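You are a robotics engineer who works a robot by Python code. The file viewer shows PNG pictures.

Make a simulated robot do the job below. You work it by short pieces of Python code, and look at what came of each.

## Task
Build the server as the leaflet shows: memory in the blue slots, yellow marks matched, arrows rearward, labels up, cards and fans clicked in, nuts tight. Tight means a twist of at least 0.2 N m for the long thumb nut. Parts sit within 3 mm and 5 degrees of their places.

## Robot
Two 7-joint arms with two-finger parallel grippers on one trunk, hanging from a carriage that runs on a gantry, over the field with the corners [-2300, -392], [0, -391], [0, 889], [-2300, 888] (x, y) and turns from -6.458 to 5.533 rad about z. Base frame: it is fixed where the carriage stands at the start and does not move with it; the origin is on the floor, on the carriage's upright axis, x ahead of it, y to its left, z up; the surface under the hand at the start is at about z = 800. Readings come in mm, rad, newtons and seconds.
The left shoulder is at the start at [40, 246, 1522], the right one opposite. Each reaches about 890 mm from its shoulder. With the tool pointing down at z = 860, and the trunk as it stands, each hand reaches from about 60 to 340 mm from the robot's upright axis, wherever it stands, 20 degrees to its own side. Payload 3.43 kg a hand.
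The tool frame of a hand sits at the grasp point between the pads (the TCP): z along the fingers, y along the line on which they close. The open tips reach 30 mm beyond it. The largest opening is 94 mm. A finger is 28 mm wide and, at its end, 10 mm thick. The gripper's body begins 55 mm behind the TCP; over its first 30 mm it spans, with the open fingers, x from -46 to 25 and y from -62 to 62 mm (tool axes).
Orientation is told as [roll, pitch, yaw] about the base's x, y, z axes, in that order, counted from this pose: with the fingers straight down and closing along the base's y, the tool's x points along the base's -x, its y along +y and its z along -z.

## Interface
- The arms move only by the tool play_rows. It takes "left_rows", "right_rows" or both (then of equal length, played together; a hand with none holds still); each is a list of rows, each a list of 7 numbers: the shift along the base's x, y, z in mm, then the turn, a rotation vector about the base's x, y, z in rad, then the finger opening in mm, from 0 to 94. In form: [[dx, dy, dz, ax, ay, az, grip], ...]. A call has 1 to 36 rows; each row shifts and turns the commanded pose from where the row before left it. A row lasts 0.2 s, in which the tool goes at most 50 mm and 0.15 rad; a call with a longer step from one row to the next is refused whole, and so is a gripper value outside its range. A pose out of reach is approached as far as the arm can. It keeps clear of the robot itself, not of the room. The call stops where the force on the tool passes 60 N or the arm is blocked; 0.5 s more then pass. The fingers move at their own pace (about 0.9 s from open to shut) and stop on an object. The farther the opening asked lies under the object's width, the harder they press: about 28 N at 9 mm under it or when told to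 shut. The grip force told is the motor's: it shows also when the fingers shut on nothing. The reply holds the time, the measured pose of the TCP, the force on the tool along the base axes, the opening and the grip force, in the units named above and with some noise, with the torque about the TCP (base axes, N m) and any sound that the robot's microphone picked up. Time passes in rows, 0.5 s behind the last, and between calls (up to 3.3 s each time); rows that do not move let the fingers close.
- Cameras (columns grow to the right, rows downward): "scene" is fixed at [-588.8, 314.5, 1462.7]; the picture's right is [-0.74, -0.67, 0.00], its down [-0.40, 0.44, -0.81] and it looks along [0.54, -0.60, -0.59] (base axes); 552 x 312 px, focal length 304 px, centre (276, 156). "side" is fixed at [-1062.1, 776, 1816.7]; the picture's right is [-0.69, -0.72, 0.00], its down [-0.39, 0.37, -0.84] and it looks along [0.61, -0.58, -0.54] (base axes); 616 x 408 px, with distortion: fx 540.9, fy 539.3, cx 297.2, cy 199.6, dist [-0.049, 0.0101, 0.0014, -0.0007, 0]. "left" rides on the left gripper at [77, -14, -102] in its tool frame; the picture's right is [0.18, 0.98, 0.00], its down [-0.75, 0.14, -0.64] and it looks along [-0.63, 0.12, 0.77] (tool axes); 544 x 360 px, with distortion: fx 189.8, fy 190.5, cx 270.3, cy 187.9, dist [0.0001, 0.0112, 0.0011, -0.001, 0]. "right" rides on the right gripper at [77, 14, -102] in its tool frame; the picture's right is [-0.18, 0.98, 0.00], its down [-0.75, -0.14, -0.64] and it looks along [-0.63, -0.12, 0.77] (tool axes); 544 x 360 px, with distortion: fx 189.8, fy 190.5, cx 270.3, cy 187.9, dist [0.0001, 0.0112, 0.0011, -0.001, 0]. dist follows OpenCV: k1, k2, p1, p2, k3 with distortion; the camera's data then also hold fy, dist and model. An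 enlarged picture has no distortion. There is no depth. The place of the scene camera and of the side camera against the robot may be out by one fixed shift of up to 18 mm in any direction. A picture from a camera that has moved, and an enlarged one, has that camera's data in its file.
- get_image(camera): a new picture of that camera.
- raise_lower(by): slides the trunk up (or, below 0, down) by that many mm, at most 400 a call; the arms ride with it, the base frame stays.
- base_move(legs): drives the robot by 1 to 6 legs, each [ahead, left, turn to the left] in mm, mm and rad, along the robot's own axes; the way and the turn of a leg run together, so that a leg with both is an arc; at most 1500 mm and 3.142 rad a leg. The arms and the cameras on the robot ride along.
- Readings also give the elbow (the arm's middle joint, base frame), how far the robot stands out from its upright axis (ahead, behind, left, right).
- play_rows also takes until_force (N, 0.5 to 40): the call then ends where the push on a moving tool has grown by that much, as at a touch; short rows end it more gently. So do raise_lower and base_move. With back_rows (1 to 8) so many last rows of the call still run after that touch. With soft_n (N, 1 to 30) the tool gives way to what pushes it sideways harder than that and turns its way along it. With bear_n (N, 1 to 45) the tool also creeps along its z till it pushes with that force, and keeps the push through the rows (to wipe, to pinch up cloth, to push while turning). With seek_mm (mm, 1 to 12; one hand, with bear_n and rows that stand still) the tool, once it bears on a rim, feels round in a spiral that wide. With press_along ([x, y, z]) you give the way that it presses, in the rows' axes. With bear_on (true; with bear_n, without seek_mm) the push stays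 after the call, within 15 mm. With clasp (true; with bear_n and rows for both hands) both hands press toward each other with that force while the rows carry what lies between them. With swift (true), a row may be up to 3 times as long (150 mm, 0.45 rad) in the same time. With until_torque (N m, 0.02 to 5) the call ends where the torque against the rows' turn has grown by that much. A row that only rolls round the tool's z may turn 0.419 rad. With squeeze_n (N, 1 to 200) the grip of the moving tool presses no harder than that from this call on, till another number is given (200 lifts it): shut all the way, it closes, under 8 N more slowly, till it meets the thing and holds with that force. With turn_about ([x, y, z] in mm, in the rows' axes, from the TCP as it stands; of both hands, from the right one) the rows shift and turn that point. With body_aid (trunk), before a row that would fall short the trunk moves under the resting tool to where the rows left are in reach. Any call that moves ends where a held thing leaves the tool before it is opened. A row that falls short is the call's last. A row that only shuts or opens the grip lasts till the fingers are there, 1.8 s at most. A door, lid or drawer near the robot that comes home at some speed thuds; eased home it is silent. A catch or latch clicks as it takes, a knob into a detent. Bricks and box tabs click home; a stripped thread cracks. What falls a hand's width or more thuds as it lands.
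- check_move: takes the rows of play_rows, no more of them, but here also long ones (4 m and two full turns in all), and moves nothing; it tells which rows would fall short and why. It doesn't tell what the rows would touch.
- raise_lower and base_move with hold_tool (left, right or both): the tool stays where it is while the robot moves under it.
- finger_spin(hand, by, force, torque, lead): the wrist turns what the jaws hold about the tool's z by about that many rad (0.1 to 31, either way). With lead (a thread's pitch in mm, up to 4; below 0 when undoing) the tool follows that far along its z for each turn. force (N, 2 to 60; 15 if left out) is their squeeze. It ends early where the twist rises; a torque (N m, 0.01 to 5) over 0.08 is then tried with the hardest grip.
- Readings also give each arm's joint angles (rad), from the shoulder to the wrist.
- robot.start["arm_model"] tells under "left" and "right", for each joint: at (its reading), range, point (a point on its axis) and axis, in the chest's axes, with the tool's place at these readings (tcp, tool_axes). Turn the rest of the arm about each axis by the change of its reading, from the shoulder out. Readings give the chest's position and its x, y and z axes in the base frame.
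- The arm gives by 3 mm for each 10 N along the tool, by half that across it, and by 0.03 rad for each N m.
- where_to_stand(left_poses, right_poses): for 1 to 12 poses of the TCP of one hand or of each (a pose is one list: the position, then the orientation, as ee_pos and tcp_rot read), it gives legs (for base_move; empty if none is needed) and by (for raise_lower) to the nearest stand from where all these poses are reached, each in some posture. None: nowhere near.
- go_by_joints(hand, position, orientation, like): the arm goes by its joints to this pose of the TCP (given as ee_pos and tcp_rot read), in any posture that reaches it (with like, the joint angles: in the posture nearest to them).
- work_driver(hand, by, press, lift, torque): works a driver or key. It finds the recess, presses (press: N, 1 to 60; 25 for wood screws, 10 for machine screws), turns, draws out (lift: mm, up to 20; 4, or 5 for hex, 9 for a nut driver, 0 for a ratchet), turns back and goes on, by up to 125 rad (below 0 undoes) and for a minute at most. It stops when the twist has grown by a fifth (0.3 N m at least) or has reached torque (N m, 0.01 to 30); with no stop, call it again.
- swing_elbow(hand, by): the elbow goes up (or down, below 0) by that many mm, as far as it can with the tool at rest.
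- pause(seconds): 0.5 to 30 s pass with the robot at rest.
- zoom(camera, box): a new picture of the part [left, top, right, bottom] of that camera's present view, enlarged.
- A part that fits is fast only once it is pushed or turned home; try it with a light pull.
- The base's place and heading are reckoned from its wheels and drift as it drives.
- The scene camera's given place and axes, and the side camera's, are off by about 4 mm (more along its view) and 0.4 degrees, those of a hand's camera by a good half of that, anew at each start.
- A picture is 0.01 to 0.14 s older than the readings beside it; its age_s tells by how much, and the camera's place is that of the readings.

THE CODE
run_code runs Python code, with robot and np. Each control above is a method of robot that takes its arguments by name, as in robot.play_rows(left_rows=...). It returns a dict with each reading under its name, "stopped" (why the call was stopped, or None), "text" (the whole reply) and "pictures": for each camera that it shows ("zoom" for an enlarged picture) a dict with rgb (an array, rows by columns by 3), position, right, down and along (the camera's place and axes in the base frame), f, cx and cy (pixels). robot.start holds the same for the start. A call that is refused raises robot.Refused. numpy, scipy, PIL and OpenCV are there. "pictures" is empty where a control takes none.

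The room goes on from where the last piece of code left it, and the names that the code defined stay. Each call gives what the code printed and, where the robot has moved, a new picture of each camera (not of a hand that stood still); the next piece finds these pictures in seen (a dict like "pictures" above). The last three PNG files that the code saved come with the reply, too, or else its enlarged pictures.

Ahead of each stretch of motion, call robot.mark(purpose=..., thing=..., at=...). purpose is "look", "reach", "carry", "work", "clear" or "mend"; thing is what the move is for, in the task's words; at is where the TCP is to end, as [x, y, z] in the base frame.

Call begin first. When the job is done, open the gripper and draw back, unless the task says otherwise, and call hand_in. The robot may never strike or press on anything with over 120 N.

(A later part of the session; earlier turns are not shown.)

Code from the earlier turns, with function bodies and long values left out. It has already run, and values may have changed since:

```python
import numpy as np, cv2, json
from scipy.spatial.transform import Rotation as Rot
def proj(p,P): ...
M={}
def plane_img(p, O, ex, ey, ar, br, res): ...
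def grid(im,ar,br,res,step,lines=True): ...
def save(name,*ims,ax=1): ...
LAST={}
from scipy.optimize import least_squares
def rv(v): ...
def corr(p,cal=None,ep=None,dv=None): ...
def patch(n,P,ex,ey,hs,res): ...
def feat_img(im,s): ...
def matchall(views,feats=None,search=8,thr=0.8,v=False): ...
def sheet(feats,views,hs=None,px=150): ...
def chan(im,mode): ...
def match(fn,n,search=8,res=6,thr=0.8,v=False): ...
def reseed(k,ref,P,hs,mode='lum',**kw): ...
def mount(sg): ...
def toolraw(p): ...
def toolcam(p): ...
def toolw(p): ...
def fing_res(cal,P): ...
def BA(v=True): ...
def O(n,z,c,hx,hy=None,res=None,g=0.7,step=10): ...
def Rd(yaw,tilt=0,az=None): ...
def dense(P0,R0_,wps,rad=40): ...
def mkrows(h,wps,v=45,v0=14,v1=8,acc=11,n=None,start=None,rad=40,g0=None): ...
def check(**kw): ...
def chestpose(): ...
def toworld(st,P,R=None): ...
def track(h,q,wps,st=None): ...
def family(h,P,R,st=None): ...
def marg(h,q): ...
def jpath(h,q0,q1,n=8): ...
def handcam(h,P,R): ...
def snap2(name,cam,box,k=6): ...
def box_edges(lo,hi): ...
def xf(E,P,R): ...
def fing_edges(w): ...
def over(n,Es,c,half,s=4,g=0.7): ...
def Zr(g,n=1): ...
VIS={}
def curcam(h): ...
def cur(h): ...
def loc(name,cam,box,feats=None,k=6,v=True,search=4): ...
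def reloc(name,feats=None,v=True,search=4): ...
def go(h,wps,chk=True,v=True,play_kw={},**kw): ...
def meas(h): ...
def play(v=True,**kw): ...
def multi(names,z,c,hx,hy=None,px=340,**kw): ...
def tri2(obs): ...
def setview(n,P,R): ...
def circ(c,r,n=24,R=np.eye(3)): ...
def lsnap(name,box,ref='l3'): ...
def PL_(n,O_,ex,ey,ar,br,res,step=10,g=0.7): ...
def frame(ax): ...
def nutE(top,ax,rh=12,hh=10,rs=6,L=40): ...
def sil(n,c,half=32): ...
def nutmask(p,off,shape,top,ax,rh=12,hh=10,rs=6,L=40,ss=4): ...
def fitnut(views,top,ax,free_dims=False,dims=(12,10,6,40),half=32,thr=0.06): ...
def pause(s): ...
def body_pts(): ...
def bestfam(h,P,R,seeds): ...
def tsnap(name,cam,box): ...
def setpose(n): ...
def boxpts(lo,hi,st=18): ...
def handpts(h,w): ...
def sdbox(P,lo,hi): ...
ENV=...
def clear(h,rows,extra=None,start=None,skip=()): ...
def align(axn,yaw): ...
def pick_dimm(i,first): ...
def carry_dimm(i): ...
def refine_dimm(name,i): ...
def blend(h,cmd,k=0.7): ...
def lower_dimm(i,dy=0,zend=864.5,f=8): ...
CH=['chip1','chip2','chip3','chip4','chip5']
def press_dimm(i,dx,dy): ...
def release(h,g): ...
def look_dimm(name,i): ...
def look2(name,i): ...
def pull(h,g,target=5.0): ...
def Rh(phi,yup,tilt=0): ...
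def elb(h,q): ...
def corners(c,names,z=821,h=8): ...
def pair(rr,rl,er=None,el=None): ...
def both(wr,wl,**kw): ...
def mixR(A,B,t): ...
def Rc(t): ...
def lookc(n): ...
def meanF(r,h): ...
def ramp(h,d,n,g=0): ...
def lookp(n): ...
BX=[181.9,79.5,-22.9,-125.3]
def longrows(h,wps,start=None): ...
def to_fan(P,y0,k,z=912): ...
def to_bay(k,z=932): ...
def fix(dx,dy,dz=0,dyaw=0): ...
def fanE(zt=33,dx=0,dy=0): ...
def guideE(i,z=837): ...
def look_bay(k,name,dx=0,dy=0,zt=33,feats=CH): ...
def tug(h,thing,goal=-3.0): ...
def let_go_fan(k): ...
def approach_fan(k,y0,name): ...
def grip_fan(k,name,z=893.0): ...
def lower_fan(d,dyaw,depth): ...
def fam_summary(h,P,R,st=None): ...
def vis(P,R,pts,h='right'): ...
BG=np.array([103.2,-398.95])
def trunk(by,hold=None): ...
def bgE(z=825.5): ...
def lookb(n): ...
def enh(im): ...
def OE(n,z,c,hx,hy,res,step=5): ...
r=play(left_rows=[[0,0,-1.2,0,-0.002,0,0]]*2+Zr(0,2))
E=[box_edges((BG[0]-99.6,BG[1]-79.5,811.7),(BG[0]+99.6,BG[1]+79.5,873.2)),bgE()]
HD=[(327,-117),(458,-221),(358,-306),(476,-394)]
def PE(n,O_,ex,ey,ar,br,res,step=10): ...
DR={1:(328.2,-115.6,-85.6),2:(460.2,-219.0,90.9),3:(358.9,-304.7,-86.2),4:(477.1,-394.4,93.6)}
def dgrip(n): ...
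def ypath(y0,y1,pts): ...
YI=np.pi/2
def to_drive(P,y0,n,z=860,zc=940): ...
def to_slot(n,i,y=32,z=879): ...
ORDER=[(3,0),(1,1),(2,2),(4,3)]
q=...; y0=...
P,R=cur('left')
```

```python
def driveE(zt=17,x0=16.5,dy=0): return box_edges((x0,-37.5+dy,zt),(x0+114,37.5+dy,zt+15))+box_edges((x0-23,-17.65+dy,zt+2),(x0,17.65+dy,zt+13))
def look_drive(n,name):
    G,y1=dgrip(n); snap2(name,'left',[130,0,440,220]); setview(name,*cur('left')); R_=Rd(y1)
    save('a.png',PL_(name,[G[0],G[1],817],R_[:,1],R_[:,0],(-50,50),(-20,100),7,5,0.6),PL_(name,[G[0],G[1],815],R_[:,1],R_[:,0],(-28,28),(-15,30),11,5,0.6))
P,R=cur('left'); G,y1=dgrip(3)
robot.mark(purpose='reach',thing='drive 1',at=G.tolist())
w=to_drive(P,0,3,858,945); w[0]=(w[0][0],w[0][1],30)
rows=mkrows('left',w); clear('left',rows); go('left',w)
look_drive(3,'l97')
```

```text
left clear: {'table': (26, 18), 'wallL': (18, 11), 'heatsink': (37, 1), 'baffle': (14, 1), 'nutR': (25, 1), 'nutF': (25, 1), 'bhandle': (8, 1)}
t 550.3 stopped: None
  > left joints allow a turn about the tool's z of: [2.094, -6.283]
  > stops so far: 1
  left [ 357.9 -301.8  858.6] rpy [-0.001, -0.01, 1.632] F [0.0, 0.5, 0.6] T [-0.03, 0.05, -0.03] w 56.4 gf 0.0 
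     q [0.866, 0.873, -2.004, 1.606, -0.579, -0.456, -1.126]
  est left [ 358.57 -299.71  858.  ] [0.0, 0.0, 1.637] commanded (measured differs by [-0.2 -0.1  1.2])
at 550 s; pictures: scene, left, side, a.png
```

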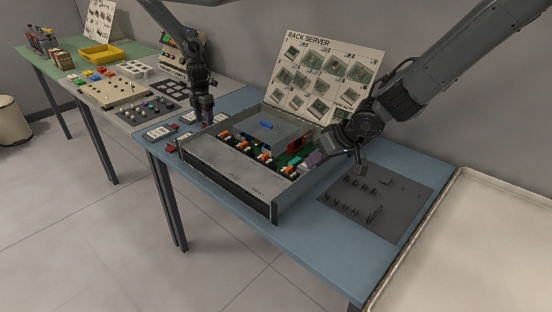

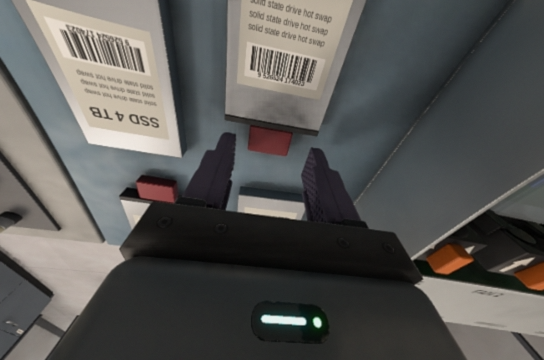

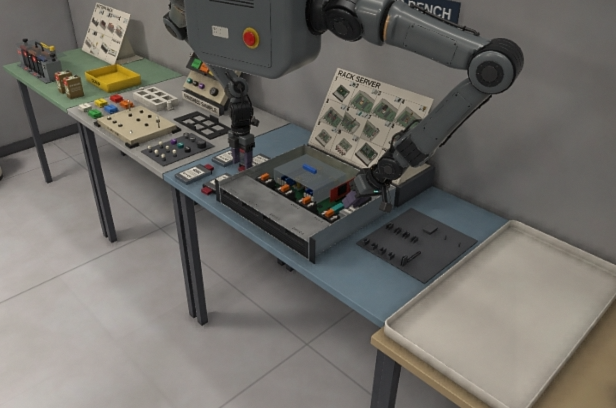

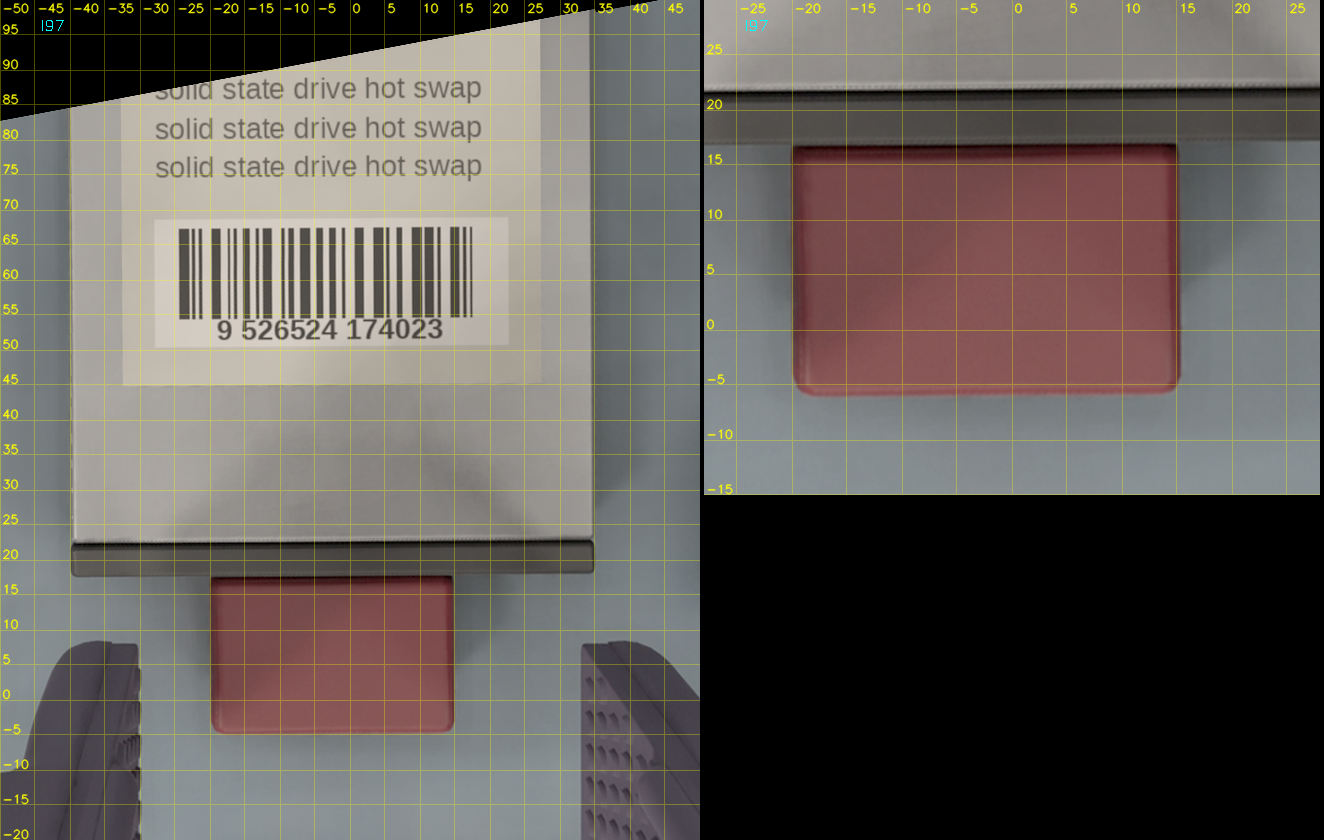

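```python
def fixh(h,dx,dy,dz=0,dyaw=0):
    P,R=cur(h); Pm,Rm=meas(h); t=Rot.from_matrix(Rm@R.T).as_rotvec()*[0.7,0.7,0]
    VIS[h]=(LAST['clock'],(P-R@[dx,dy,0]+[0,0,dz],rv([t[0],t[1],dyaw])@R))
def grip_drive(n,name):
    G,y1=dgrip(n); rows=mkrows('left',[(G,Rd(y1),50)],v=7,v0=6,v1=3); play(left_rows=rows,until_force=8)
    if LAST['stopped']: return
    play(left_rows=Zr(0)); tsnap(name,'left',[130,0,440,220])
    save('a.png',PL_(name+'T',[0,0,17],[0,1,0],[1,0,0],(-50,50),(-20,100),7,5,0.6))
fixh('left',1.0,-2.0,0.5,-0.007); grip_drive(3,'l98')
```

```text
t 551.8 stopped: None
  > left joints allow a turn about the tool's z of: [2.094, -6.283]
  > stops so far: 1
  left [ 360.  -300.9  833. ] rpy [-0.001, 0.002, 1.641] F [0.4, 0.5, 0.1] T [0.02, 0.01, 0.03] w 50.6 gf 0.0 
     q [0.82, 0.831, -2.009, 1.515, -0.513, -0.431, -1.154]
  est left [ 358.57 -299.71  834.  ] [0.0, 0.0, 1.637] commanded (measured differs by [ 0.3  0.8 -0.2])
t 552.9 stopped: None
  > left joints allow a turn about the tool's z of: [2.094, -6.283]
  > stops so far: 1
  left [ 360.1 -301.   833. ] rpy [-0.003, 0.004, 1.641] F [-0.4, 0.0, 0.2] T [0.06, -0.01, 0.02] w 35.2 gf 28.0 
     q [0.819, 0.831, -2.009, 1.515, -0.513, -0.431, -1.155]
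  est left [ 358.57 -299.71  834.  ] [0.0, 0.0, 1.637] commanded (measured differs by [ 0.1 -0.1  0. ])
at 553 s; pictures: scene, left, side, a.png
```

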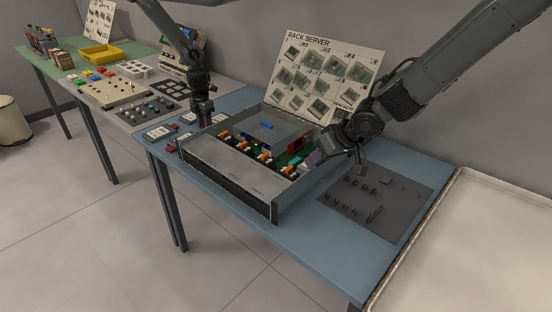

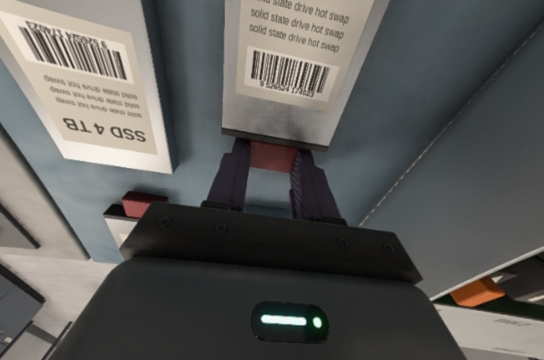

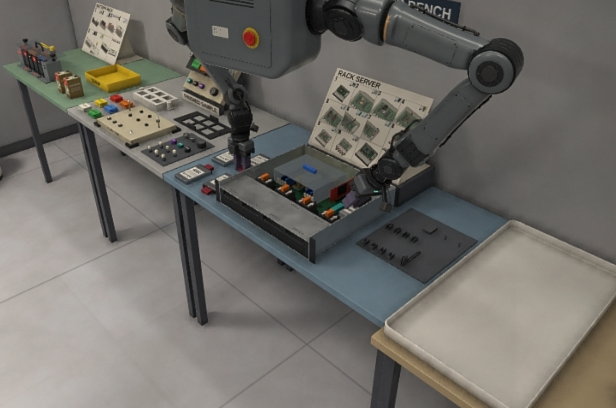

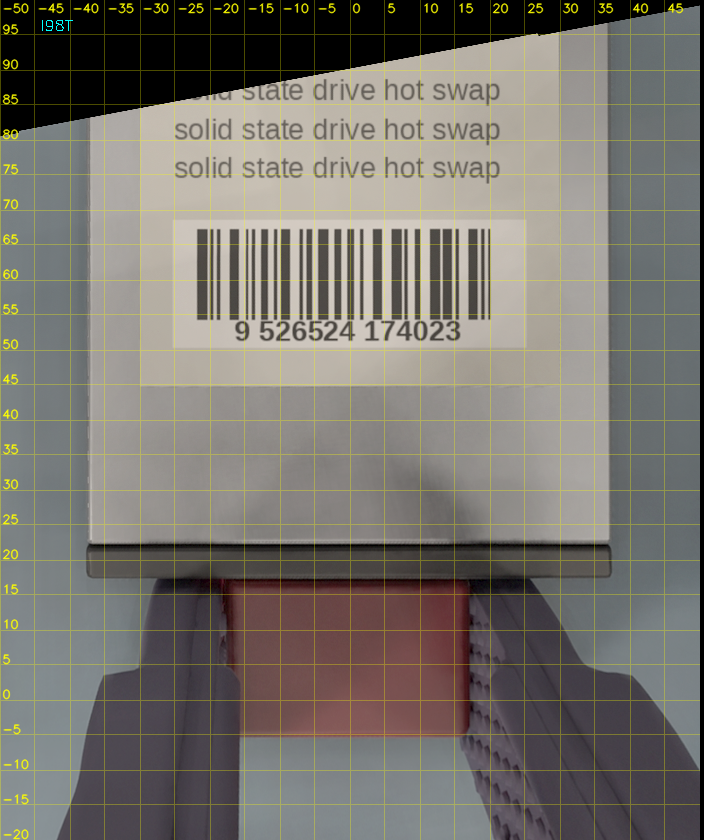

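```python
AR=(-34,34);BR=(40,82);RES=8
def gray(im): return cv2.GaussianBlur(cv2.cvtColor(im,cv2.COLOR_RGB2GRAY).astype(np.float32),(0,0),1.0)
TPL=gray(plane_img(M['l98T'],[0,0,17.2],[0,1,0],[1,0,0],AR,BR,RES))
def dpose(name,z0=17.2,O_=(0,0),v=True):
    "drive pose in the view's frame relative to the first grip: returns shift t and turn R, (point = R@p+t)"
    p=M[name]; t=np.array([O_[0],O_[1],z0-17.2]); R=np.eye(3)
    A,B=np.meshgrid(np.linspace(AR[0]+6,AR[1]-6,7),np.linspace(BR[0]+5,BR[1]-3,6)); pts=np.stack([B.ravel(),A.ravel(),0*A.ravel()+17.2],1)
    px=np.stack([(A.ravel()-AR[0])*RES-0.5,(BR[1]-B.ravel())*RES-0.5],1)
    for it in range(3):
        im=gray(plane_img(p,R@[0,0,17.2]+t,R[:,1],R[:,0],AR,BR,RES)); W=np.eye(3,dtype=np.float32)
        if it==0:
            big=gray(plane_img(p,R@[0,0,17.2]+t,R[:,1],R[:,0],(AR[0]-8,AR[1]+8),(BR[0]-8,BR[1]+8),RES)); c=cv2.matchTemplate(big,TPL[60:-20,40:-40],cv2.TM_CCOEFF_NORMED); _,mx,_,l=cv2.minMaxLoc(c)
            t=t+R@[-(l[1]-60-64)/RES,(l[0]-40-64)/RES,0]; continue
        for sg in(4,1):
            cc,W=cv2.findTransformECC(cv2.GaussianBlur(TPL,(0,0),sg),cv2.GaussianBlur(im,(0,0),sg),W,cv2.MOTION_HOMOGRAPHY,(3,80,1e-6),None,1)
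        q=cv2.perspectiveTransform(px[None].astype(np.float32),W)[0]; X=np.stack([BR[1]-(q[:,1]+0.5)/RES,AR[0]+(q[:,0]+0.5)/RES,0*q[:,0]+17.2],1)@R.T+t; uv=proj(p,X)
        f=lambda d:(proj(p,pts@(rv(d[3:])@R).T+t+d[:3])-uv).ravel()
        d=least_squares(f,np.zeros(6)).x; R=rv(d[3:])@R; t=t+d[:3]
    if v: print(name,'cc %.3f'%cc,'turn mrad',(Rot.from_matrix(R).as_rotvec()*1000).round(1),'face',(R@[17.4,-0.15,24.7]+t).round(2),'nose',(R@[131.4,-0.15,24.7]+t).round(2))
    return t,R
dpose('l98T')
robot.mark(purpose='carry',thing='drive 1',at=[BX[0],-91,879])
play(left_rows=[[0,0,4,0,0,0,0],[0,0,9,0,0,0,0],[0,0,12,0,0,0,0]])
tsnap('l99','left',[130,0,440,220]); dt,dR=dpose('l99T')
```

```text
l98T cc 1.000 turn mrad [ 0. -0.  0.] face [17.4  -0.15 24.7 ] nose [131.4   -0.15  24.7 ]
t 553.9 stopped: None
  > left joints allow a turn about the tool's z of: [2.094, -6.283]
  > stops so far: 1
  left [ 360.9 -300.7  856.9] rpy [-0.002, -0.002, 1.639] F [-0.4, 0.4, -1.6] T [0.06, 0.01, 0.04] w 35.2 gf 27.9 
     q [0.855, 0.885, -1.997, 1.609, -0.565, -0.463, -1.133]
  est left [ 358.57 -299.71  859.  ] [0.0, 0.0, 1.637] commanded (measured differs by [ 0.6  1.4 -1.3])
l99T cc 0.987 turn mrad [ 0.5 -1.9 -0.3] face [17.39 -0.14 24.6 ] nose [131.39  -0.18  24.82]
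at 554 s; pictures: scene, left, side, 3349_zoom.png, 3350_zoom.png, 3351_zoom.png
```

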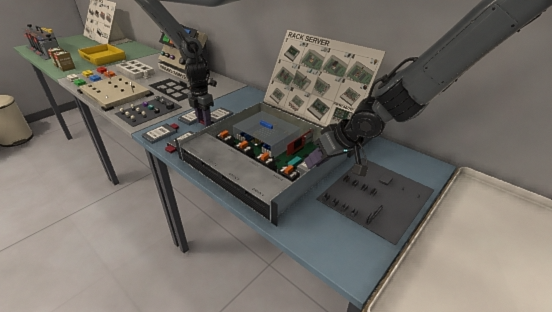

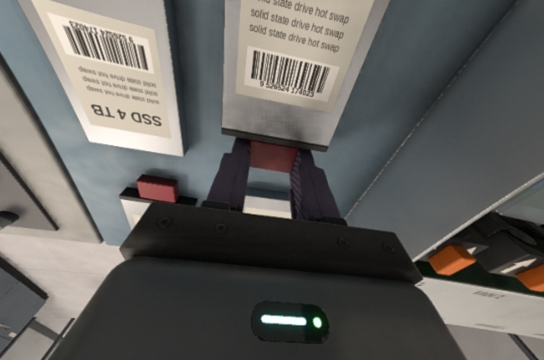

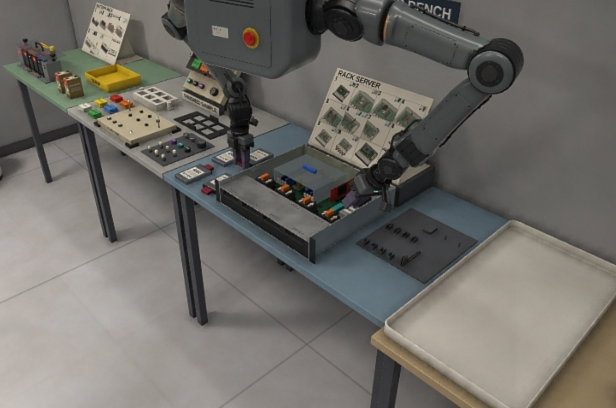

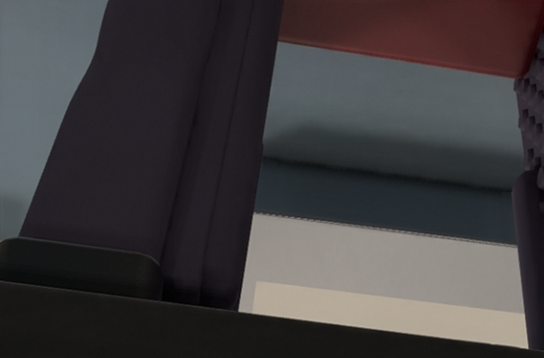

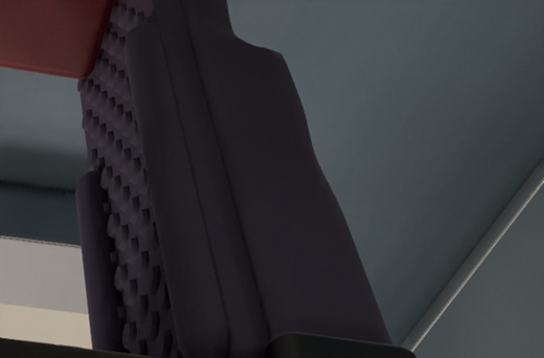

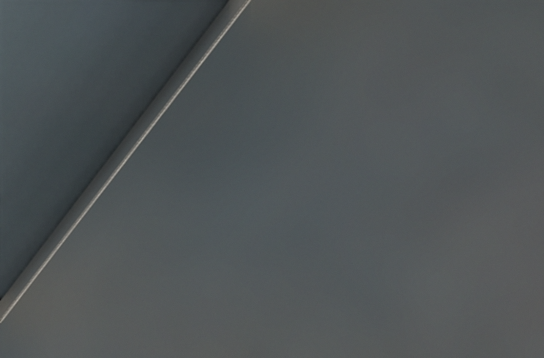

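```python
snap2('rw','right',[250,0,400,200]); snap2('sc99','scene',[170,130,290,230]); snap2('sd99','side',[205,165,325,270])
save('a.png',multi(['sc99','sd99','r87'],870,(-23,-213),24,14,px=440,step=5),multi(['r79w','r83','l57'],870,(-23,-213),24,14,px=440,step=5),multi(['sc99','r72w','rw'],870,(-125,-122),30,18,px=440,step=5),multi(['sc99','sd99','rw'],870,(182,-122),30,18,px=440,step=5),ax=0)
```

```text
at 554 s; pictures: a.png
```

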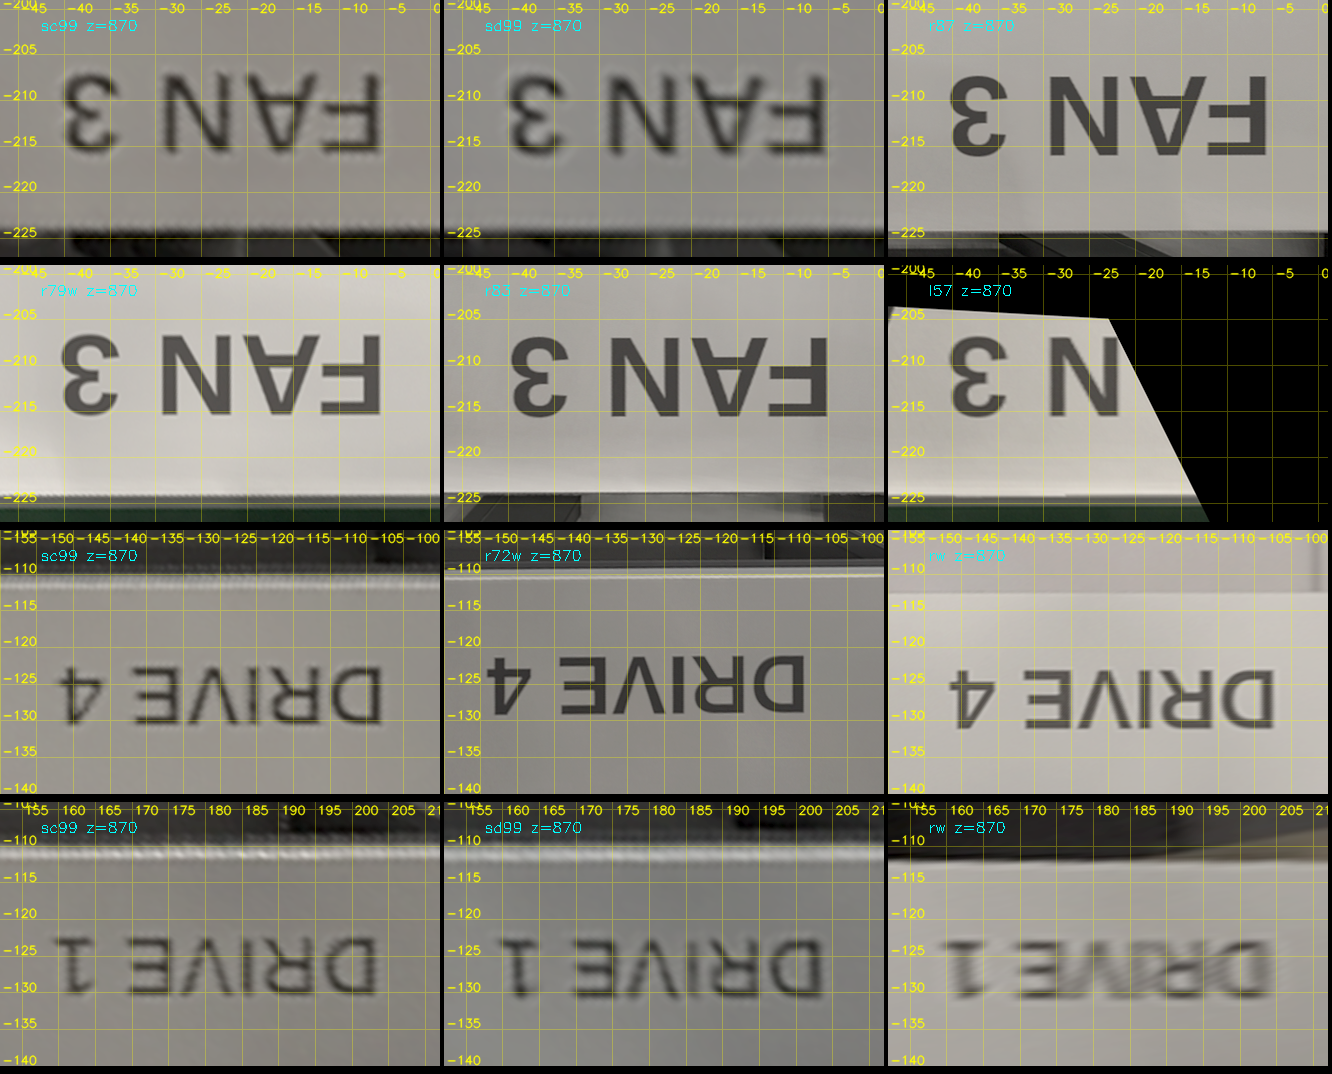

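```python
YF=-111.7
save('a.png',*[np.concatenate([PE(n,[0,YF,0],[1,0,0],[0,0,1],(x-50,x+50),(838,874),6.6,5) for n in('sc99','sd99')],1) for x in BX],ax=0)
# r72w shifted to agree with the label
pw=dict(M['r72w']); pw['position']=pw['position']+[2.7,-1.5,0]; M['r72s']=pw
save('b.png',PE('r72s',[0,YF,0],[1,0,0],[0,0,1],(-175,-55),(838,874),11,5))
```

```text
at 554 s; pictures: a.png, b.png
```

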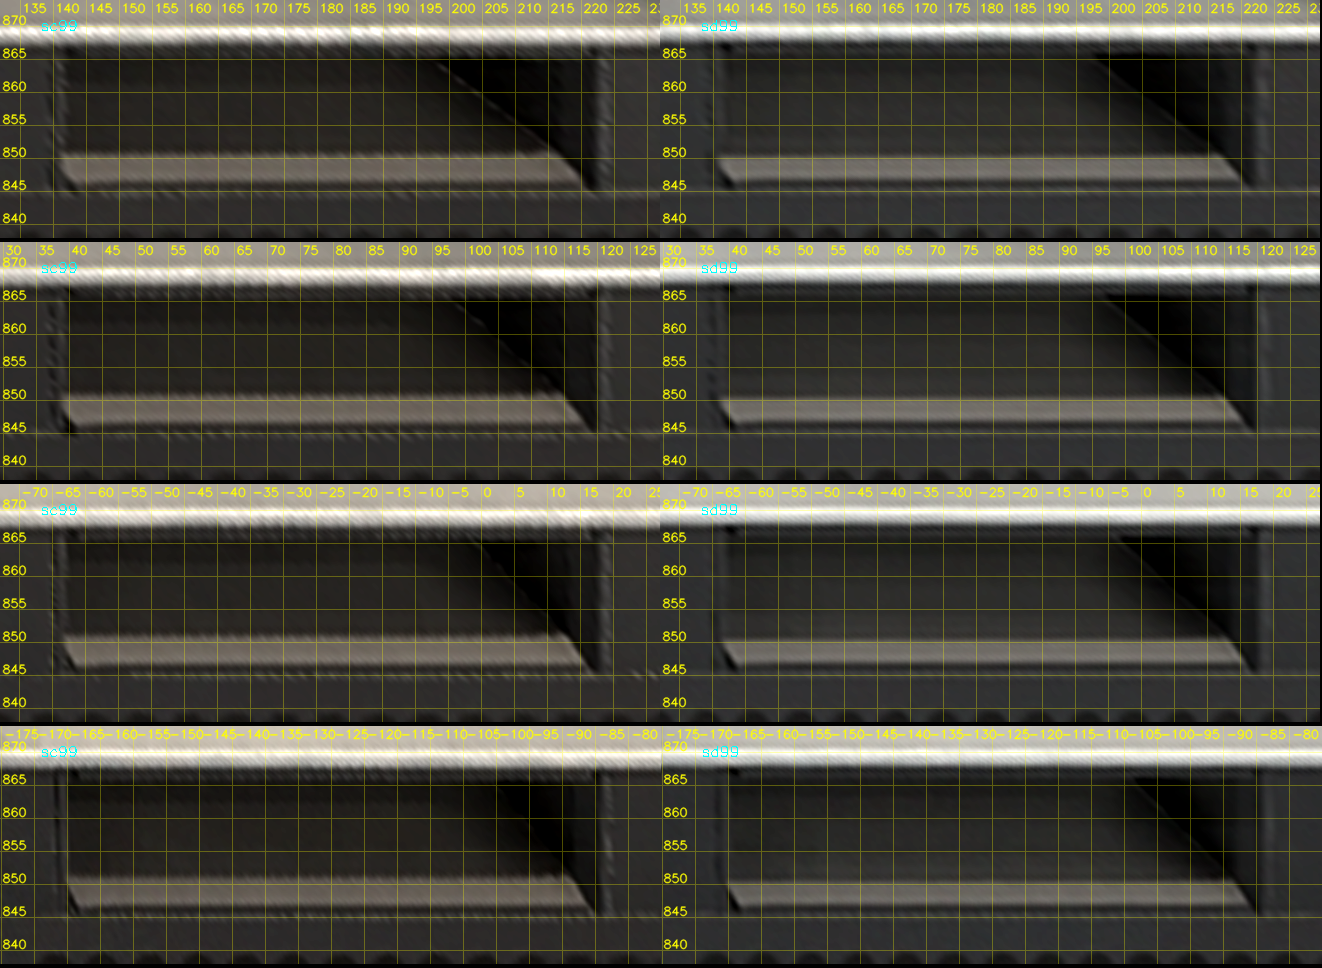

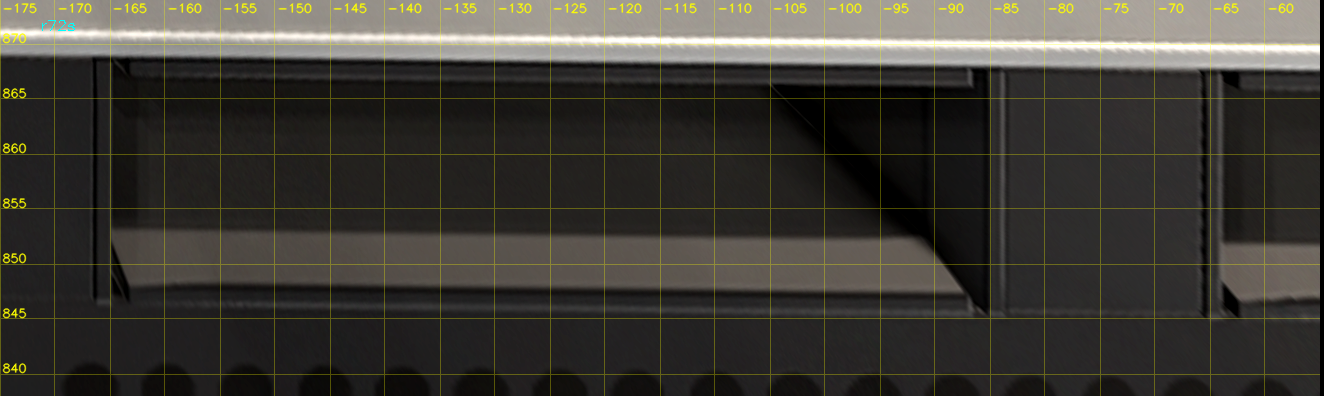

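```python
DX=[181.0,79.0,-23.0,-125.0]; DZ=856.4
drvT=np.r_[boxpts((17,-37.5,17),(131.5,37.5,32.3),12),boxpts((-6,-18,19),(17,18,30),12)]
def bayE(i): 
    c=[np.array([DX[i]+a,YF,DZ+b]) for a,b in((-39.9,-10),(39.9,-10),(39.9,10),(-39.9,10))]; return [(c[k],c[(k+1)%4]) for k in range(4)]
def look_nose(i,name,off=(0,0,0)):
    tsnap(name,'left',[130,0,440,220]); t,R_=dpose(name+'T'); P,R=cur('left'); P=P+off
    E=xf(xf(driveE(17.2,17.4,-0.15),t,R_),P,R); N=P+R@(R_@[131.4,-0.15,24.7]+t); F=P+R@(R_@[17.4,-0.15,24.7]+t); print('nose',N,'face',F,'bay',DX[i],YF,DZ)
    for cam,nm,h in(('scene','s',34),('right','w',60)):
        p={'scene':M['sc99'],'right':M['rw']}[cam]; c=seen_uv(cam,N+[0,25,0]); snap2(nm+name,cam,[int(max(c[0]-h,0)),int(max(c[1]-h,0)),int(min(c[0]+h,544)),int(min(c[1]+h,312))])
    show_nose(i,name,E,N); return N,F
def seen_uv(cam,X):
    if cam=='scene': return proj(robot.start['pictures']['scene'],X)[0]
    return proj(handcam('right',*cur('right')),X)[0]
def show_nose(i,name,E,N):
    zt=N[2]+7.5
    save('a.png',over('s'+name,[E,bayE(i)],N+[0,15,0],55,None,0.55),over('w'+name,[E,bayE(i)],N+[0,15,0],55,None,0.55))
    save('b.png',*[O(n+name,zt,(DX[i],N[1]+45),50,55,res=6.5,step=5,g=0.6) for n in'sw'])
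G,y1=dgrip(3)
w=[((G[0],G[1],900),Rd(y1)),((335,-20,925),Rd(YI)),((DX[0],48,920),Rd(YI)),((DX[0]-0.15,28,881.1),Rd(YI))]
rows=mkrows('left',w,v=42,v0=18,v1=6); print(len(rows)); clear('left',rows,extra=drvT); go('left',w,v=True,v0=18,v1=6)
N,F=look_nose(0,'l100')
```

```text
16
left clear: {'table': (42, 1), 'wallL': (4, 11), 'cover': (8, 16), 'earL': (5, 10)}
t 557.4 stopped: None
  > left joints allow a turn about the tool's z of: [1.396, -6.109]
  > stops so far: 1
  left [182.   27.8 880. ] rpy [0.002, -0.003, 1.582] F [-0.3, -0.4, -1.5] T [0.13, -0.04, -0.01] w 35.2 gf 27.8 
     q [0.007, 0.836, -2.039, 1.874, 0.642, -0.993, -2.004]
  est left [180.85  28.   881.1 ] [0.0, 0.0, 1.571] commanded (measured differs by [-0.6 -0.2  0.9])
l100T cc 0.958 turn mrad [-1.4 -5.6  0.8] face [17.43 -0.16 24.57] nose [131.43  -0.06  25.21]
nose [ 180.91 -103.43  855.89] face [181.01  10.57 856.53] bay 181.0 -111.7 856.4
at 557 s; pictures: scene, left, side, a.png, b.png
```

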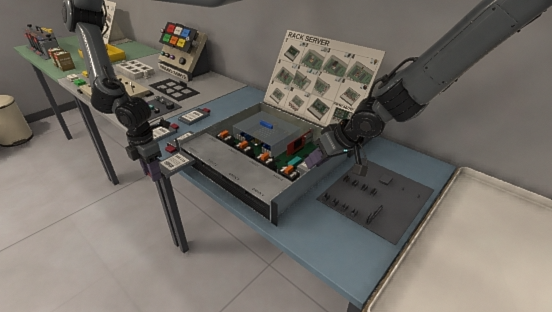

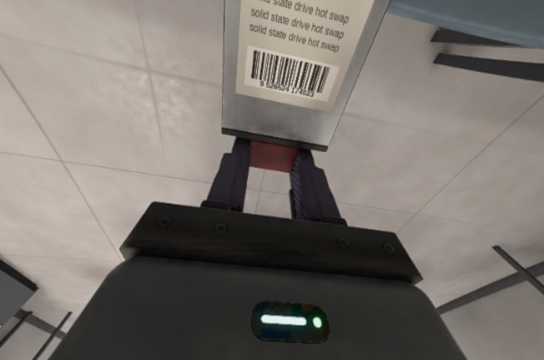

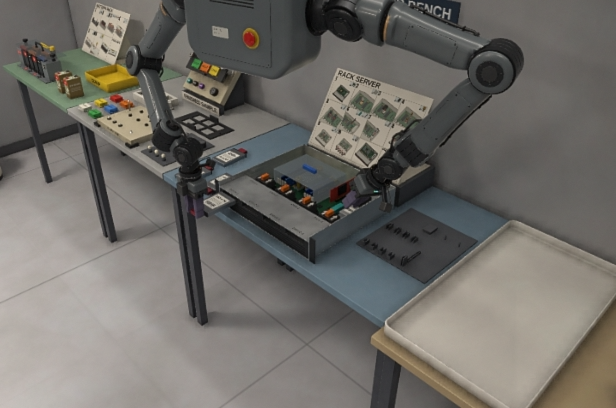

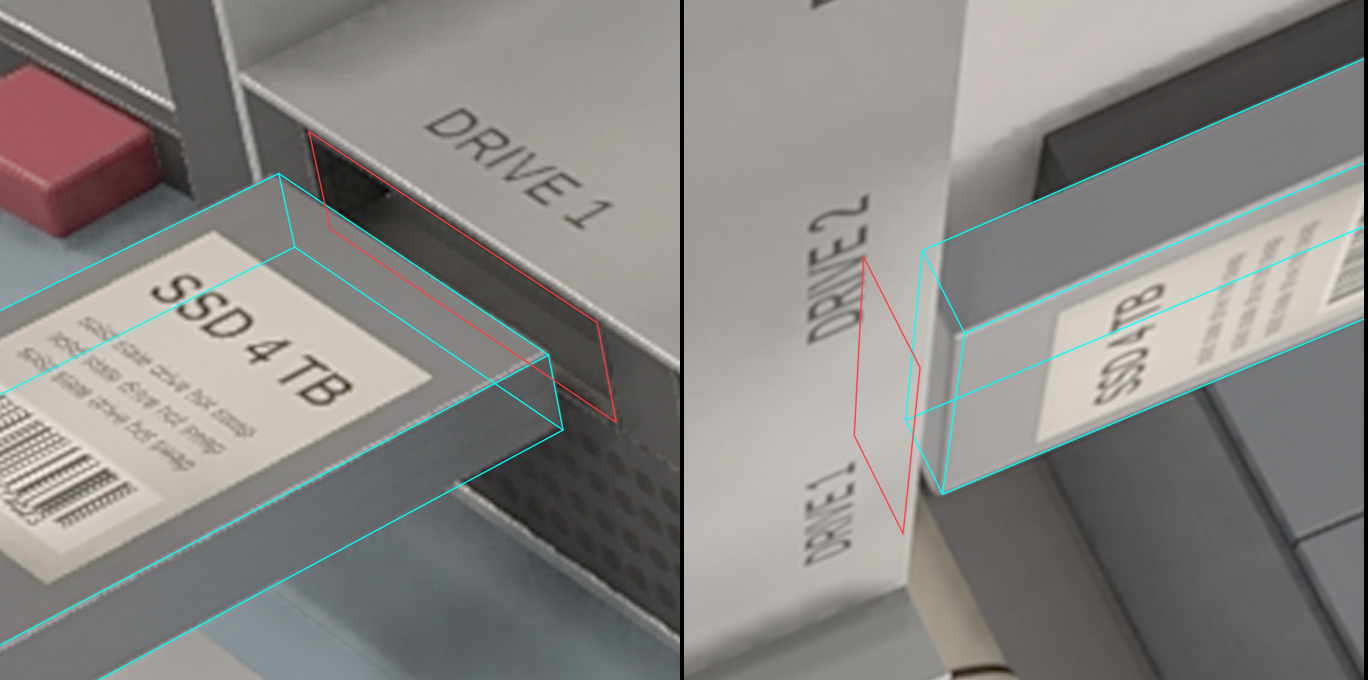

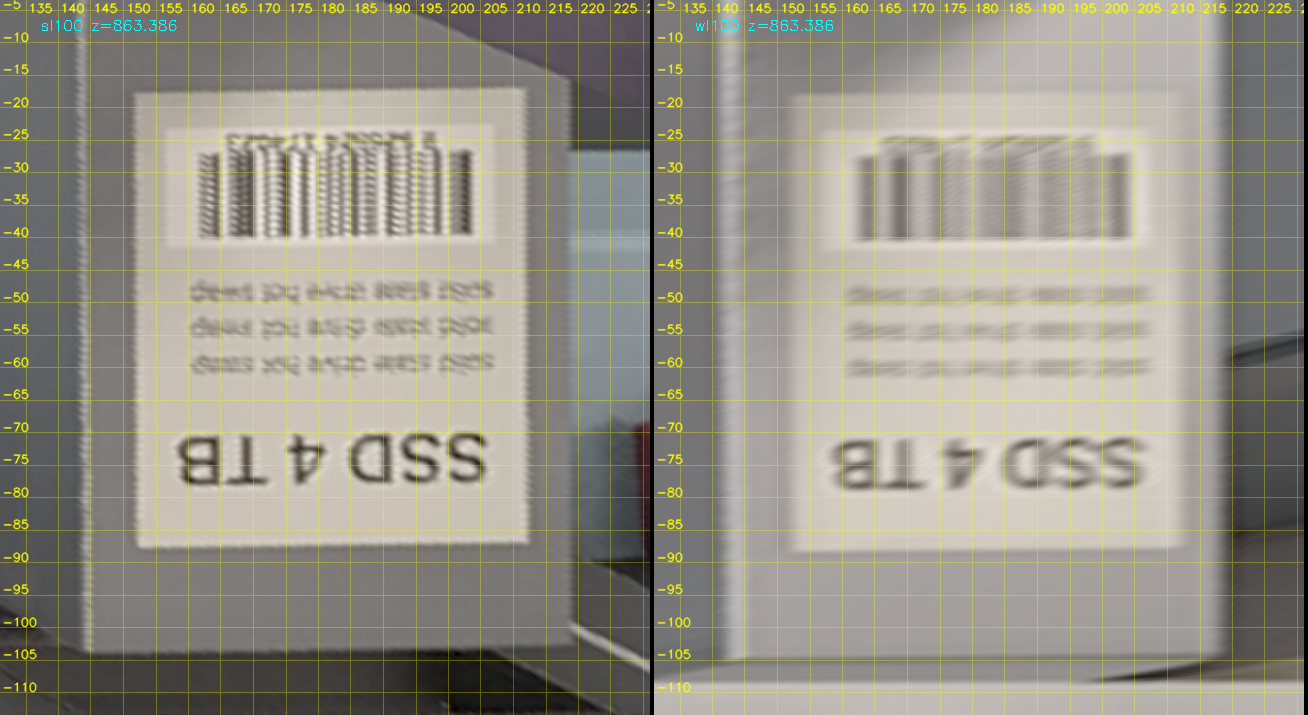

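```python
def slide(d,dyaw,dpitch=0,first=34,f=8):
    rows=[[d[0],-3,d[1],dpitch,0,dyaw,0]]+[[0,-3,0,0,0,0,0]]*4; n=int(np.ceil((first-15)/5)); rows+=[[0,-(first-15)/n,0,0,0,0,0]]*n
    return play(left_rows=rows,until_force=f)
robot.mark(purpose='work',thing='drive 1',at=[DX[0],-91,880.5])
P,R=cur('left'); VIS['left']=(LAST['clock'],(P+[0.3,-0.3,0],rv([0,0,0.008])@R))
r=slide((-0.3,0.2),-0.008,0,first=55)
snap2('l101','left',[130,0,440,220]); setview('l101',*cur('left'))
save('a.png',O('l101',870,(DX[0],-95),50,35,res=6.5,step=5),O('l101',863.4,(DX[0],-95),50,35,res=6.5,step=5))
```

```text
t 560.4 stopped: None
  > left joints allow a turn about the tool's z of: [1.92, -6.283]
  > stops so far: 1
  left [183.2 -28.9 881.1] rpy [-0.003, -0.003, 1.565] F [0.5, -0.6, -1.5] T [0.1, -0.04, 0.01] w 35.2 gf 28.0 
     q [0.052, 0.867, -1.894, 1.932, 0.391, -1.049, -1.915]
  est left [180.85 -27.3  881.3 ] [0.0, 0.0, 1.571] commanded (measured differs by [ 0.1 -0.5  0.4])
at 560 s; pictures: scene, left, side, a.png
```

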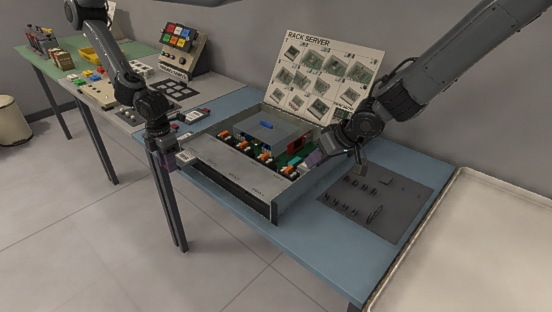

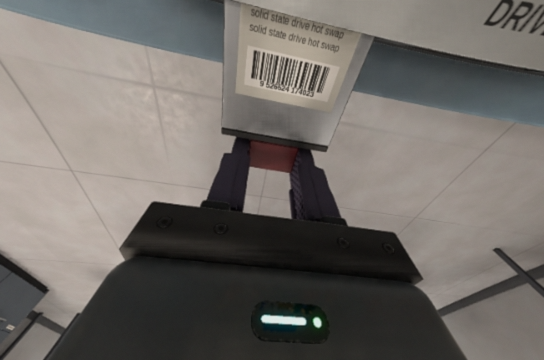

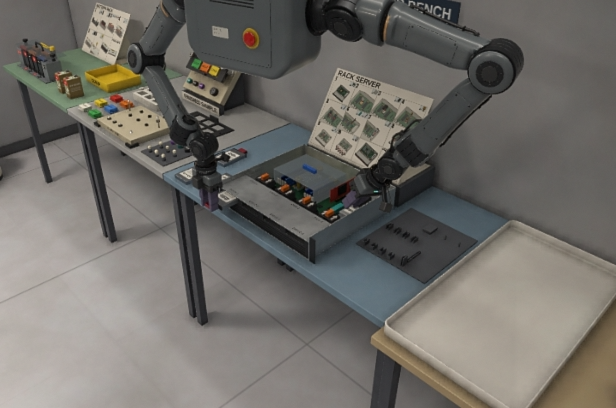

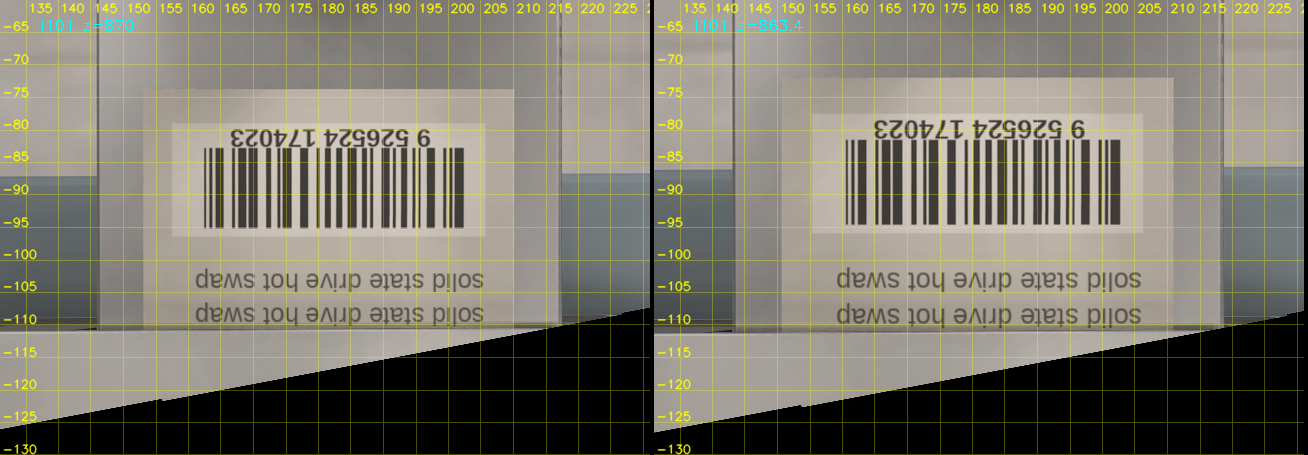

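```python
r=play(left_rows=[[0,-5,0,0,0,0,0]]*11+[[0,-2,0,0,0,0,0]]*8,until_force=10)
def look_in(i,name):
    snap2(name,'left',[130,0,440,220]); setview(name,*cur('left'))
    c=seen_uv('scene',[DX[i],-100,860]); snap2('s'+name,'scene',[int(c[0]-30),int(c[1]-25),int(c[0]+30),int(c[1]+25)])
    save('a.png',O(name,870,(DX[i],-112),50,28,res=6.8,step=5),over('s'+name,[bayE(i)],np.array([DX[i],-105,858.]),55,None,0.5))
look_in(0,'l102')
```

```text
t 564.8 stopped: stopped in row 19 (left hand): the force on the tool changed by as much as was asked; the commanded pose now lies on the row's line, as far along as the tool got
  > left joints allow a turn about the tool's z of: [2.269, -4.887]
  > stops so far: 1
  > stopped in row 19 (left hand): the force on the tool changed by as much as was asked; the commanded pose now lies on the row's line, as far along as the tool got
  left [183.5 -89.8 879.7] rpy [-0.003, -0.004, 1.565] F [0.2, 3.2, -1.8] T [0.13, -0.01, 0.02] w 35.2 gf 27.8 
     q [0.052, 0.871, -1.651, 1.953, 0.014, -1.082, -1.744]
  est left [181.44 -88.66 880.29] [-0.0, -0.002, 1.57] measured
at 565 s; pictures: scene, left, side, a.png
```

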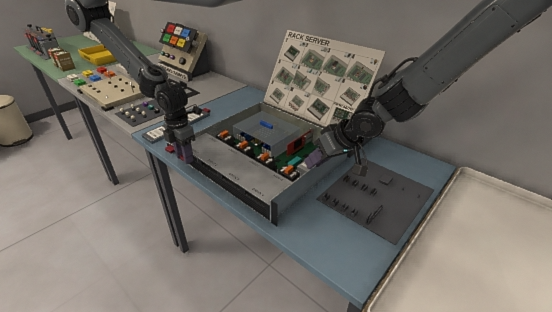

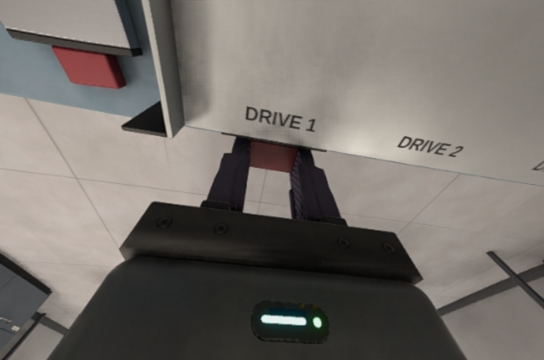

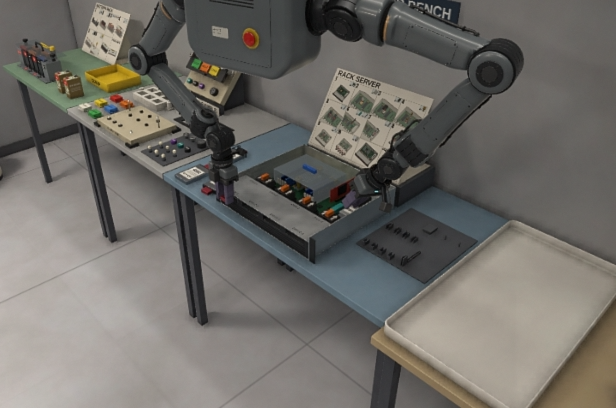

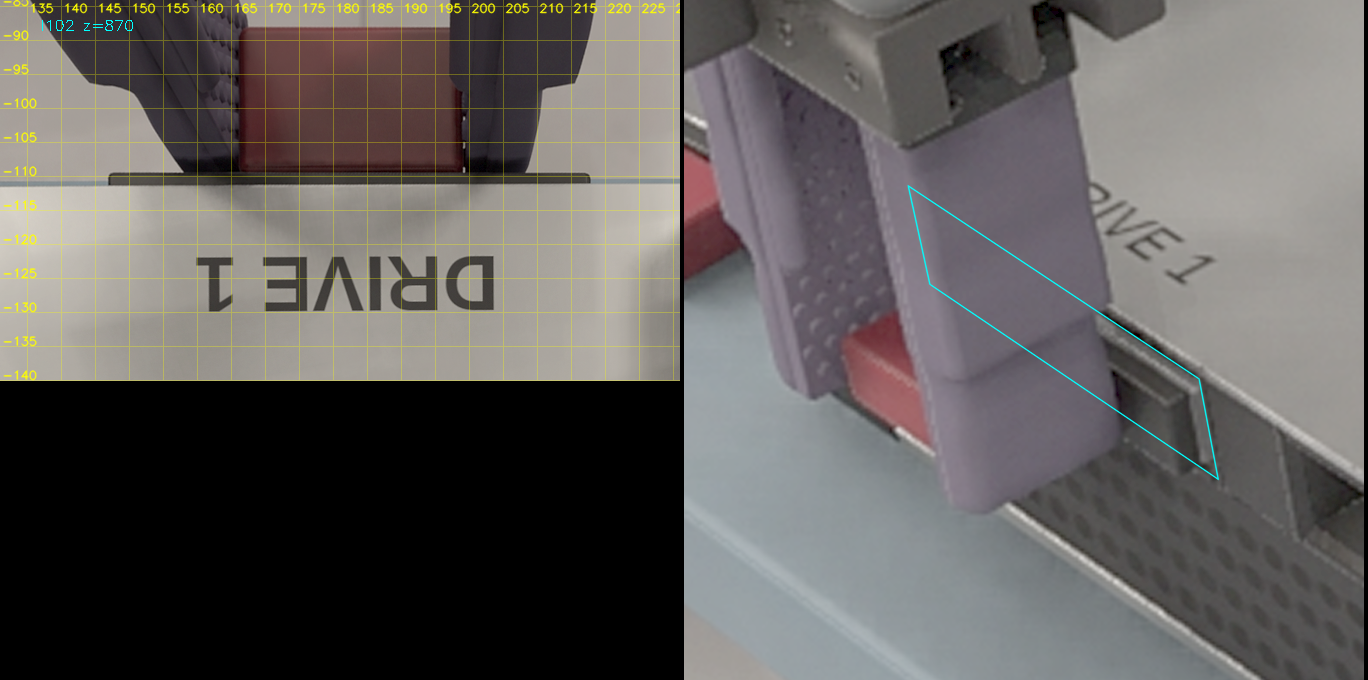

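```python
r=play(left_rows=[[0,-1.2,0,0,0,0,0]]*5+Zr(0,2)); print(meanF(r,'left'))
look_in(0,'l103')
```

```text
t 566.2 stopped: None
  > left joints allow a turn about the tool's z of: [2.269, -4.712]
  > stops so far: 1
  left [183.1 -90.1 880. ] rpy [-0.002, -0.007, 1.568] F [-0.6, 11.5, -0.4] T [0.05, 0.01, 0.24] w 35.2 gf 27.8 
     q [0.049, 0.869, -1.637, 1.953, -0.009, -1.086, -1.73]
  est left [180.37 -89.   880.3 ] [0.0, -0.005, 1.575] measured
[-0.9  11.23  0.43]
at 566 s; pictures: scene, side, a.png
```

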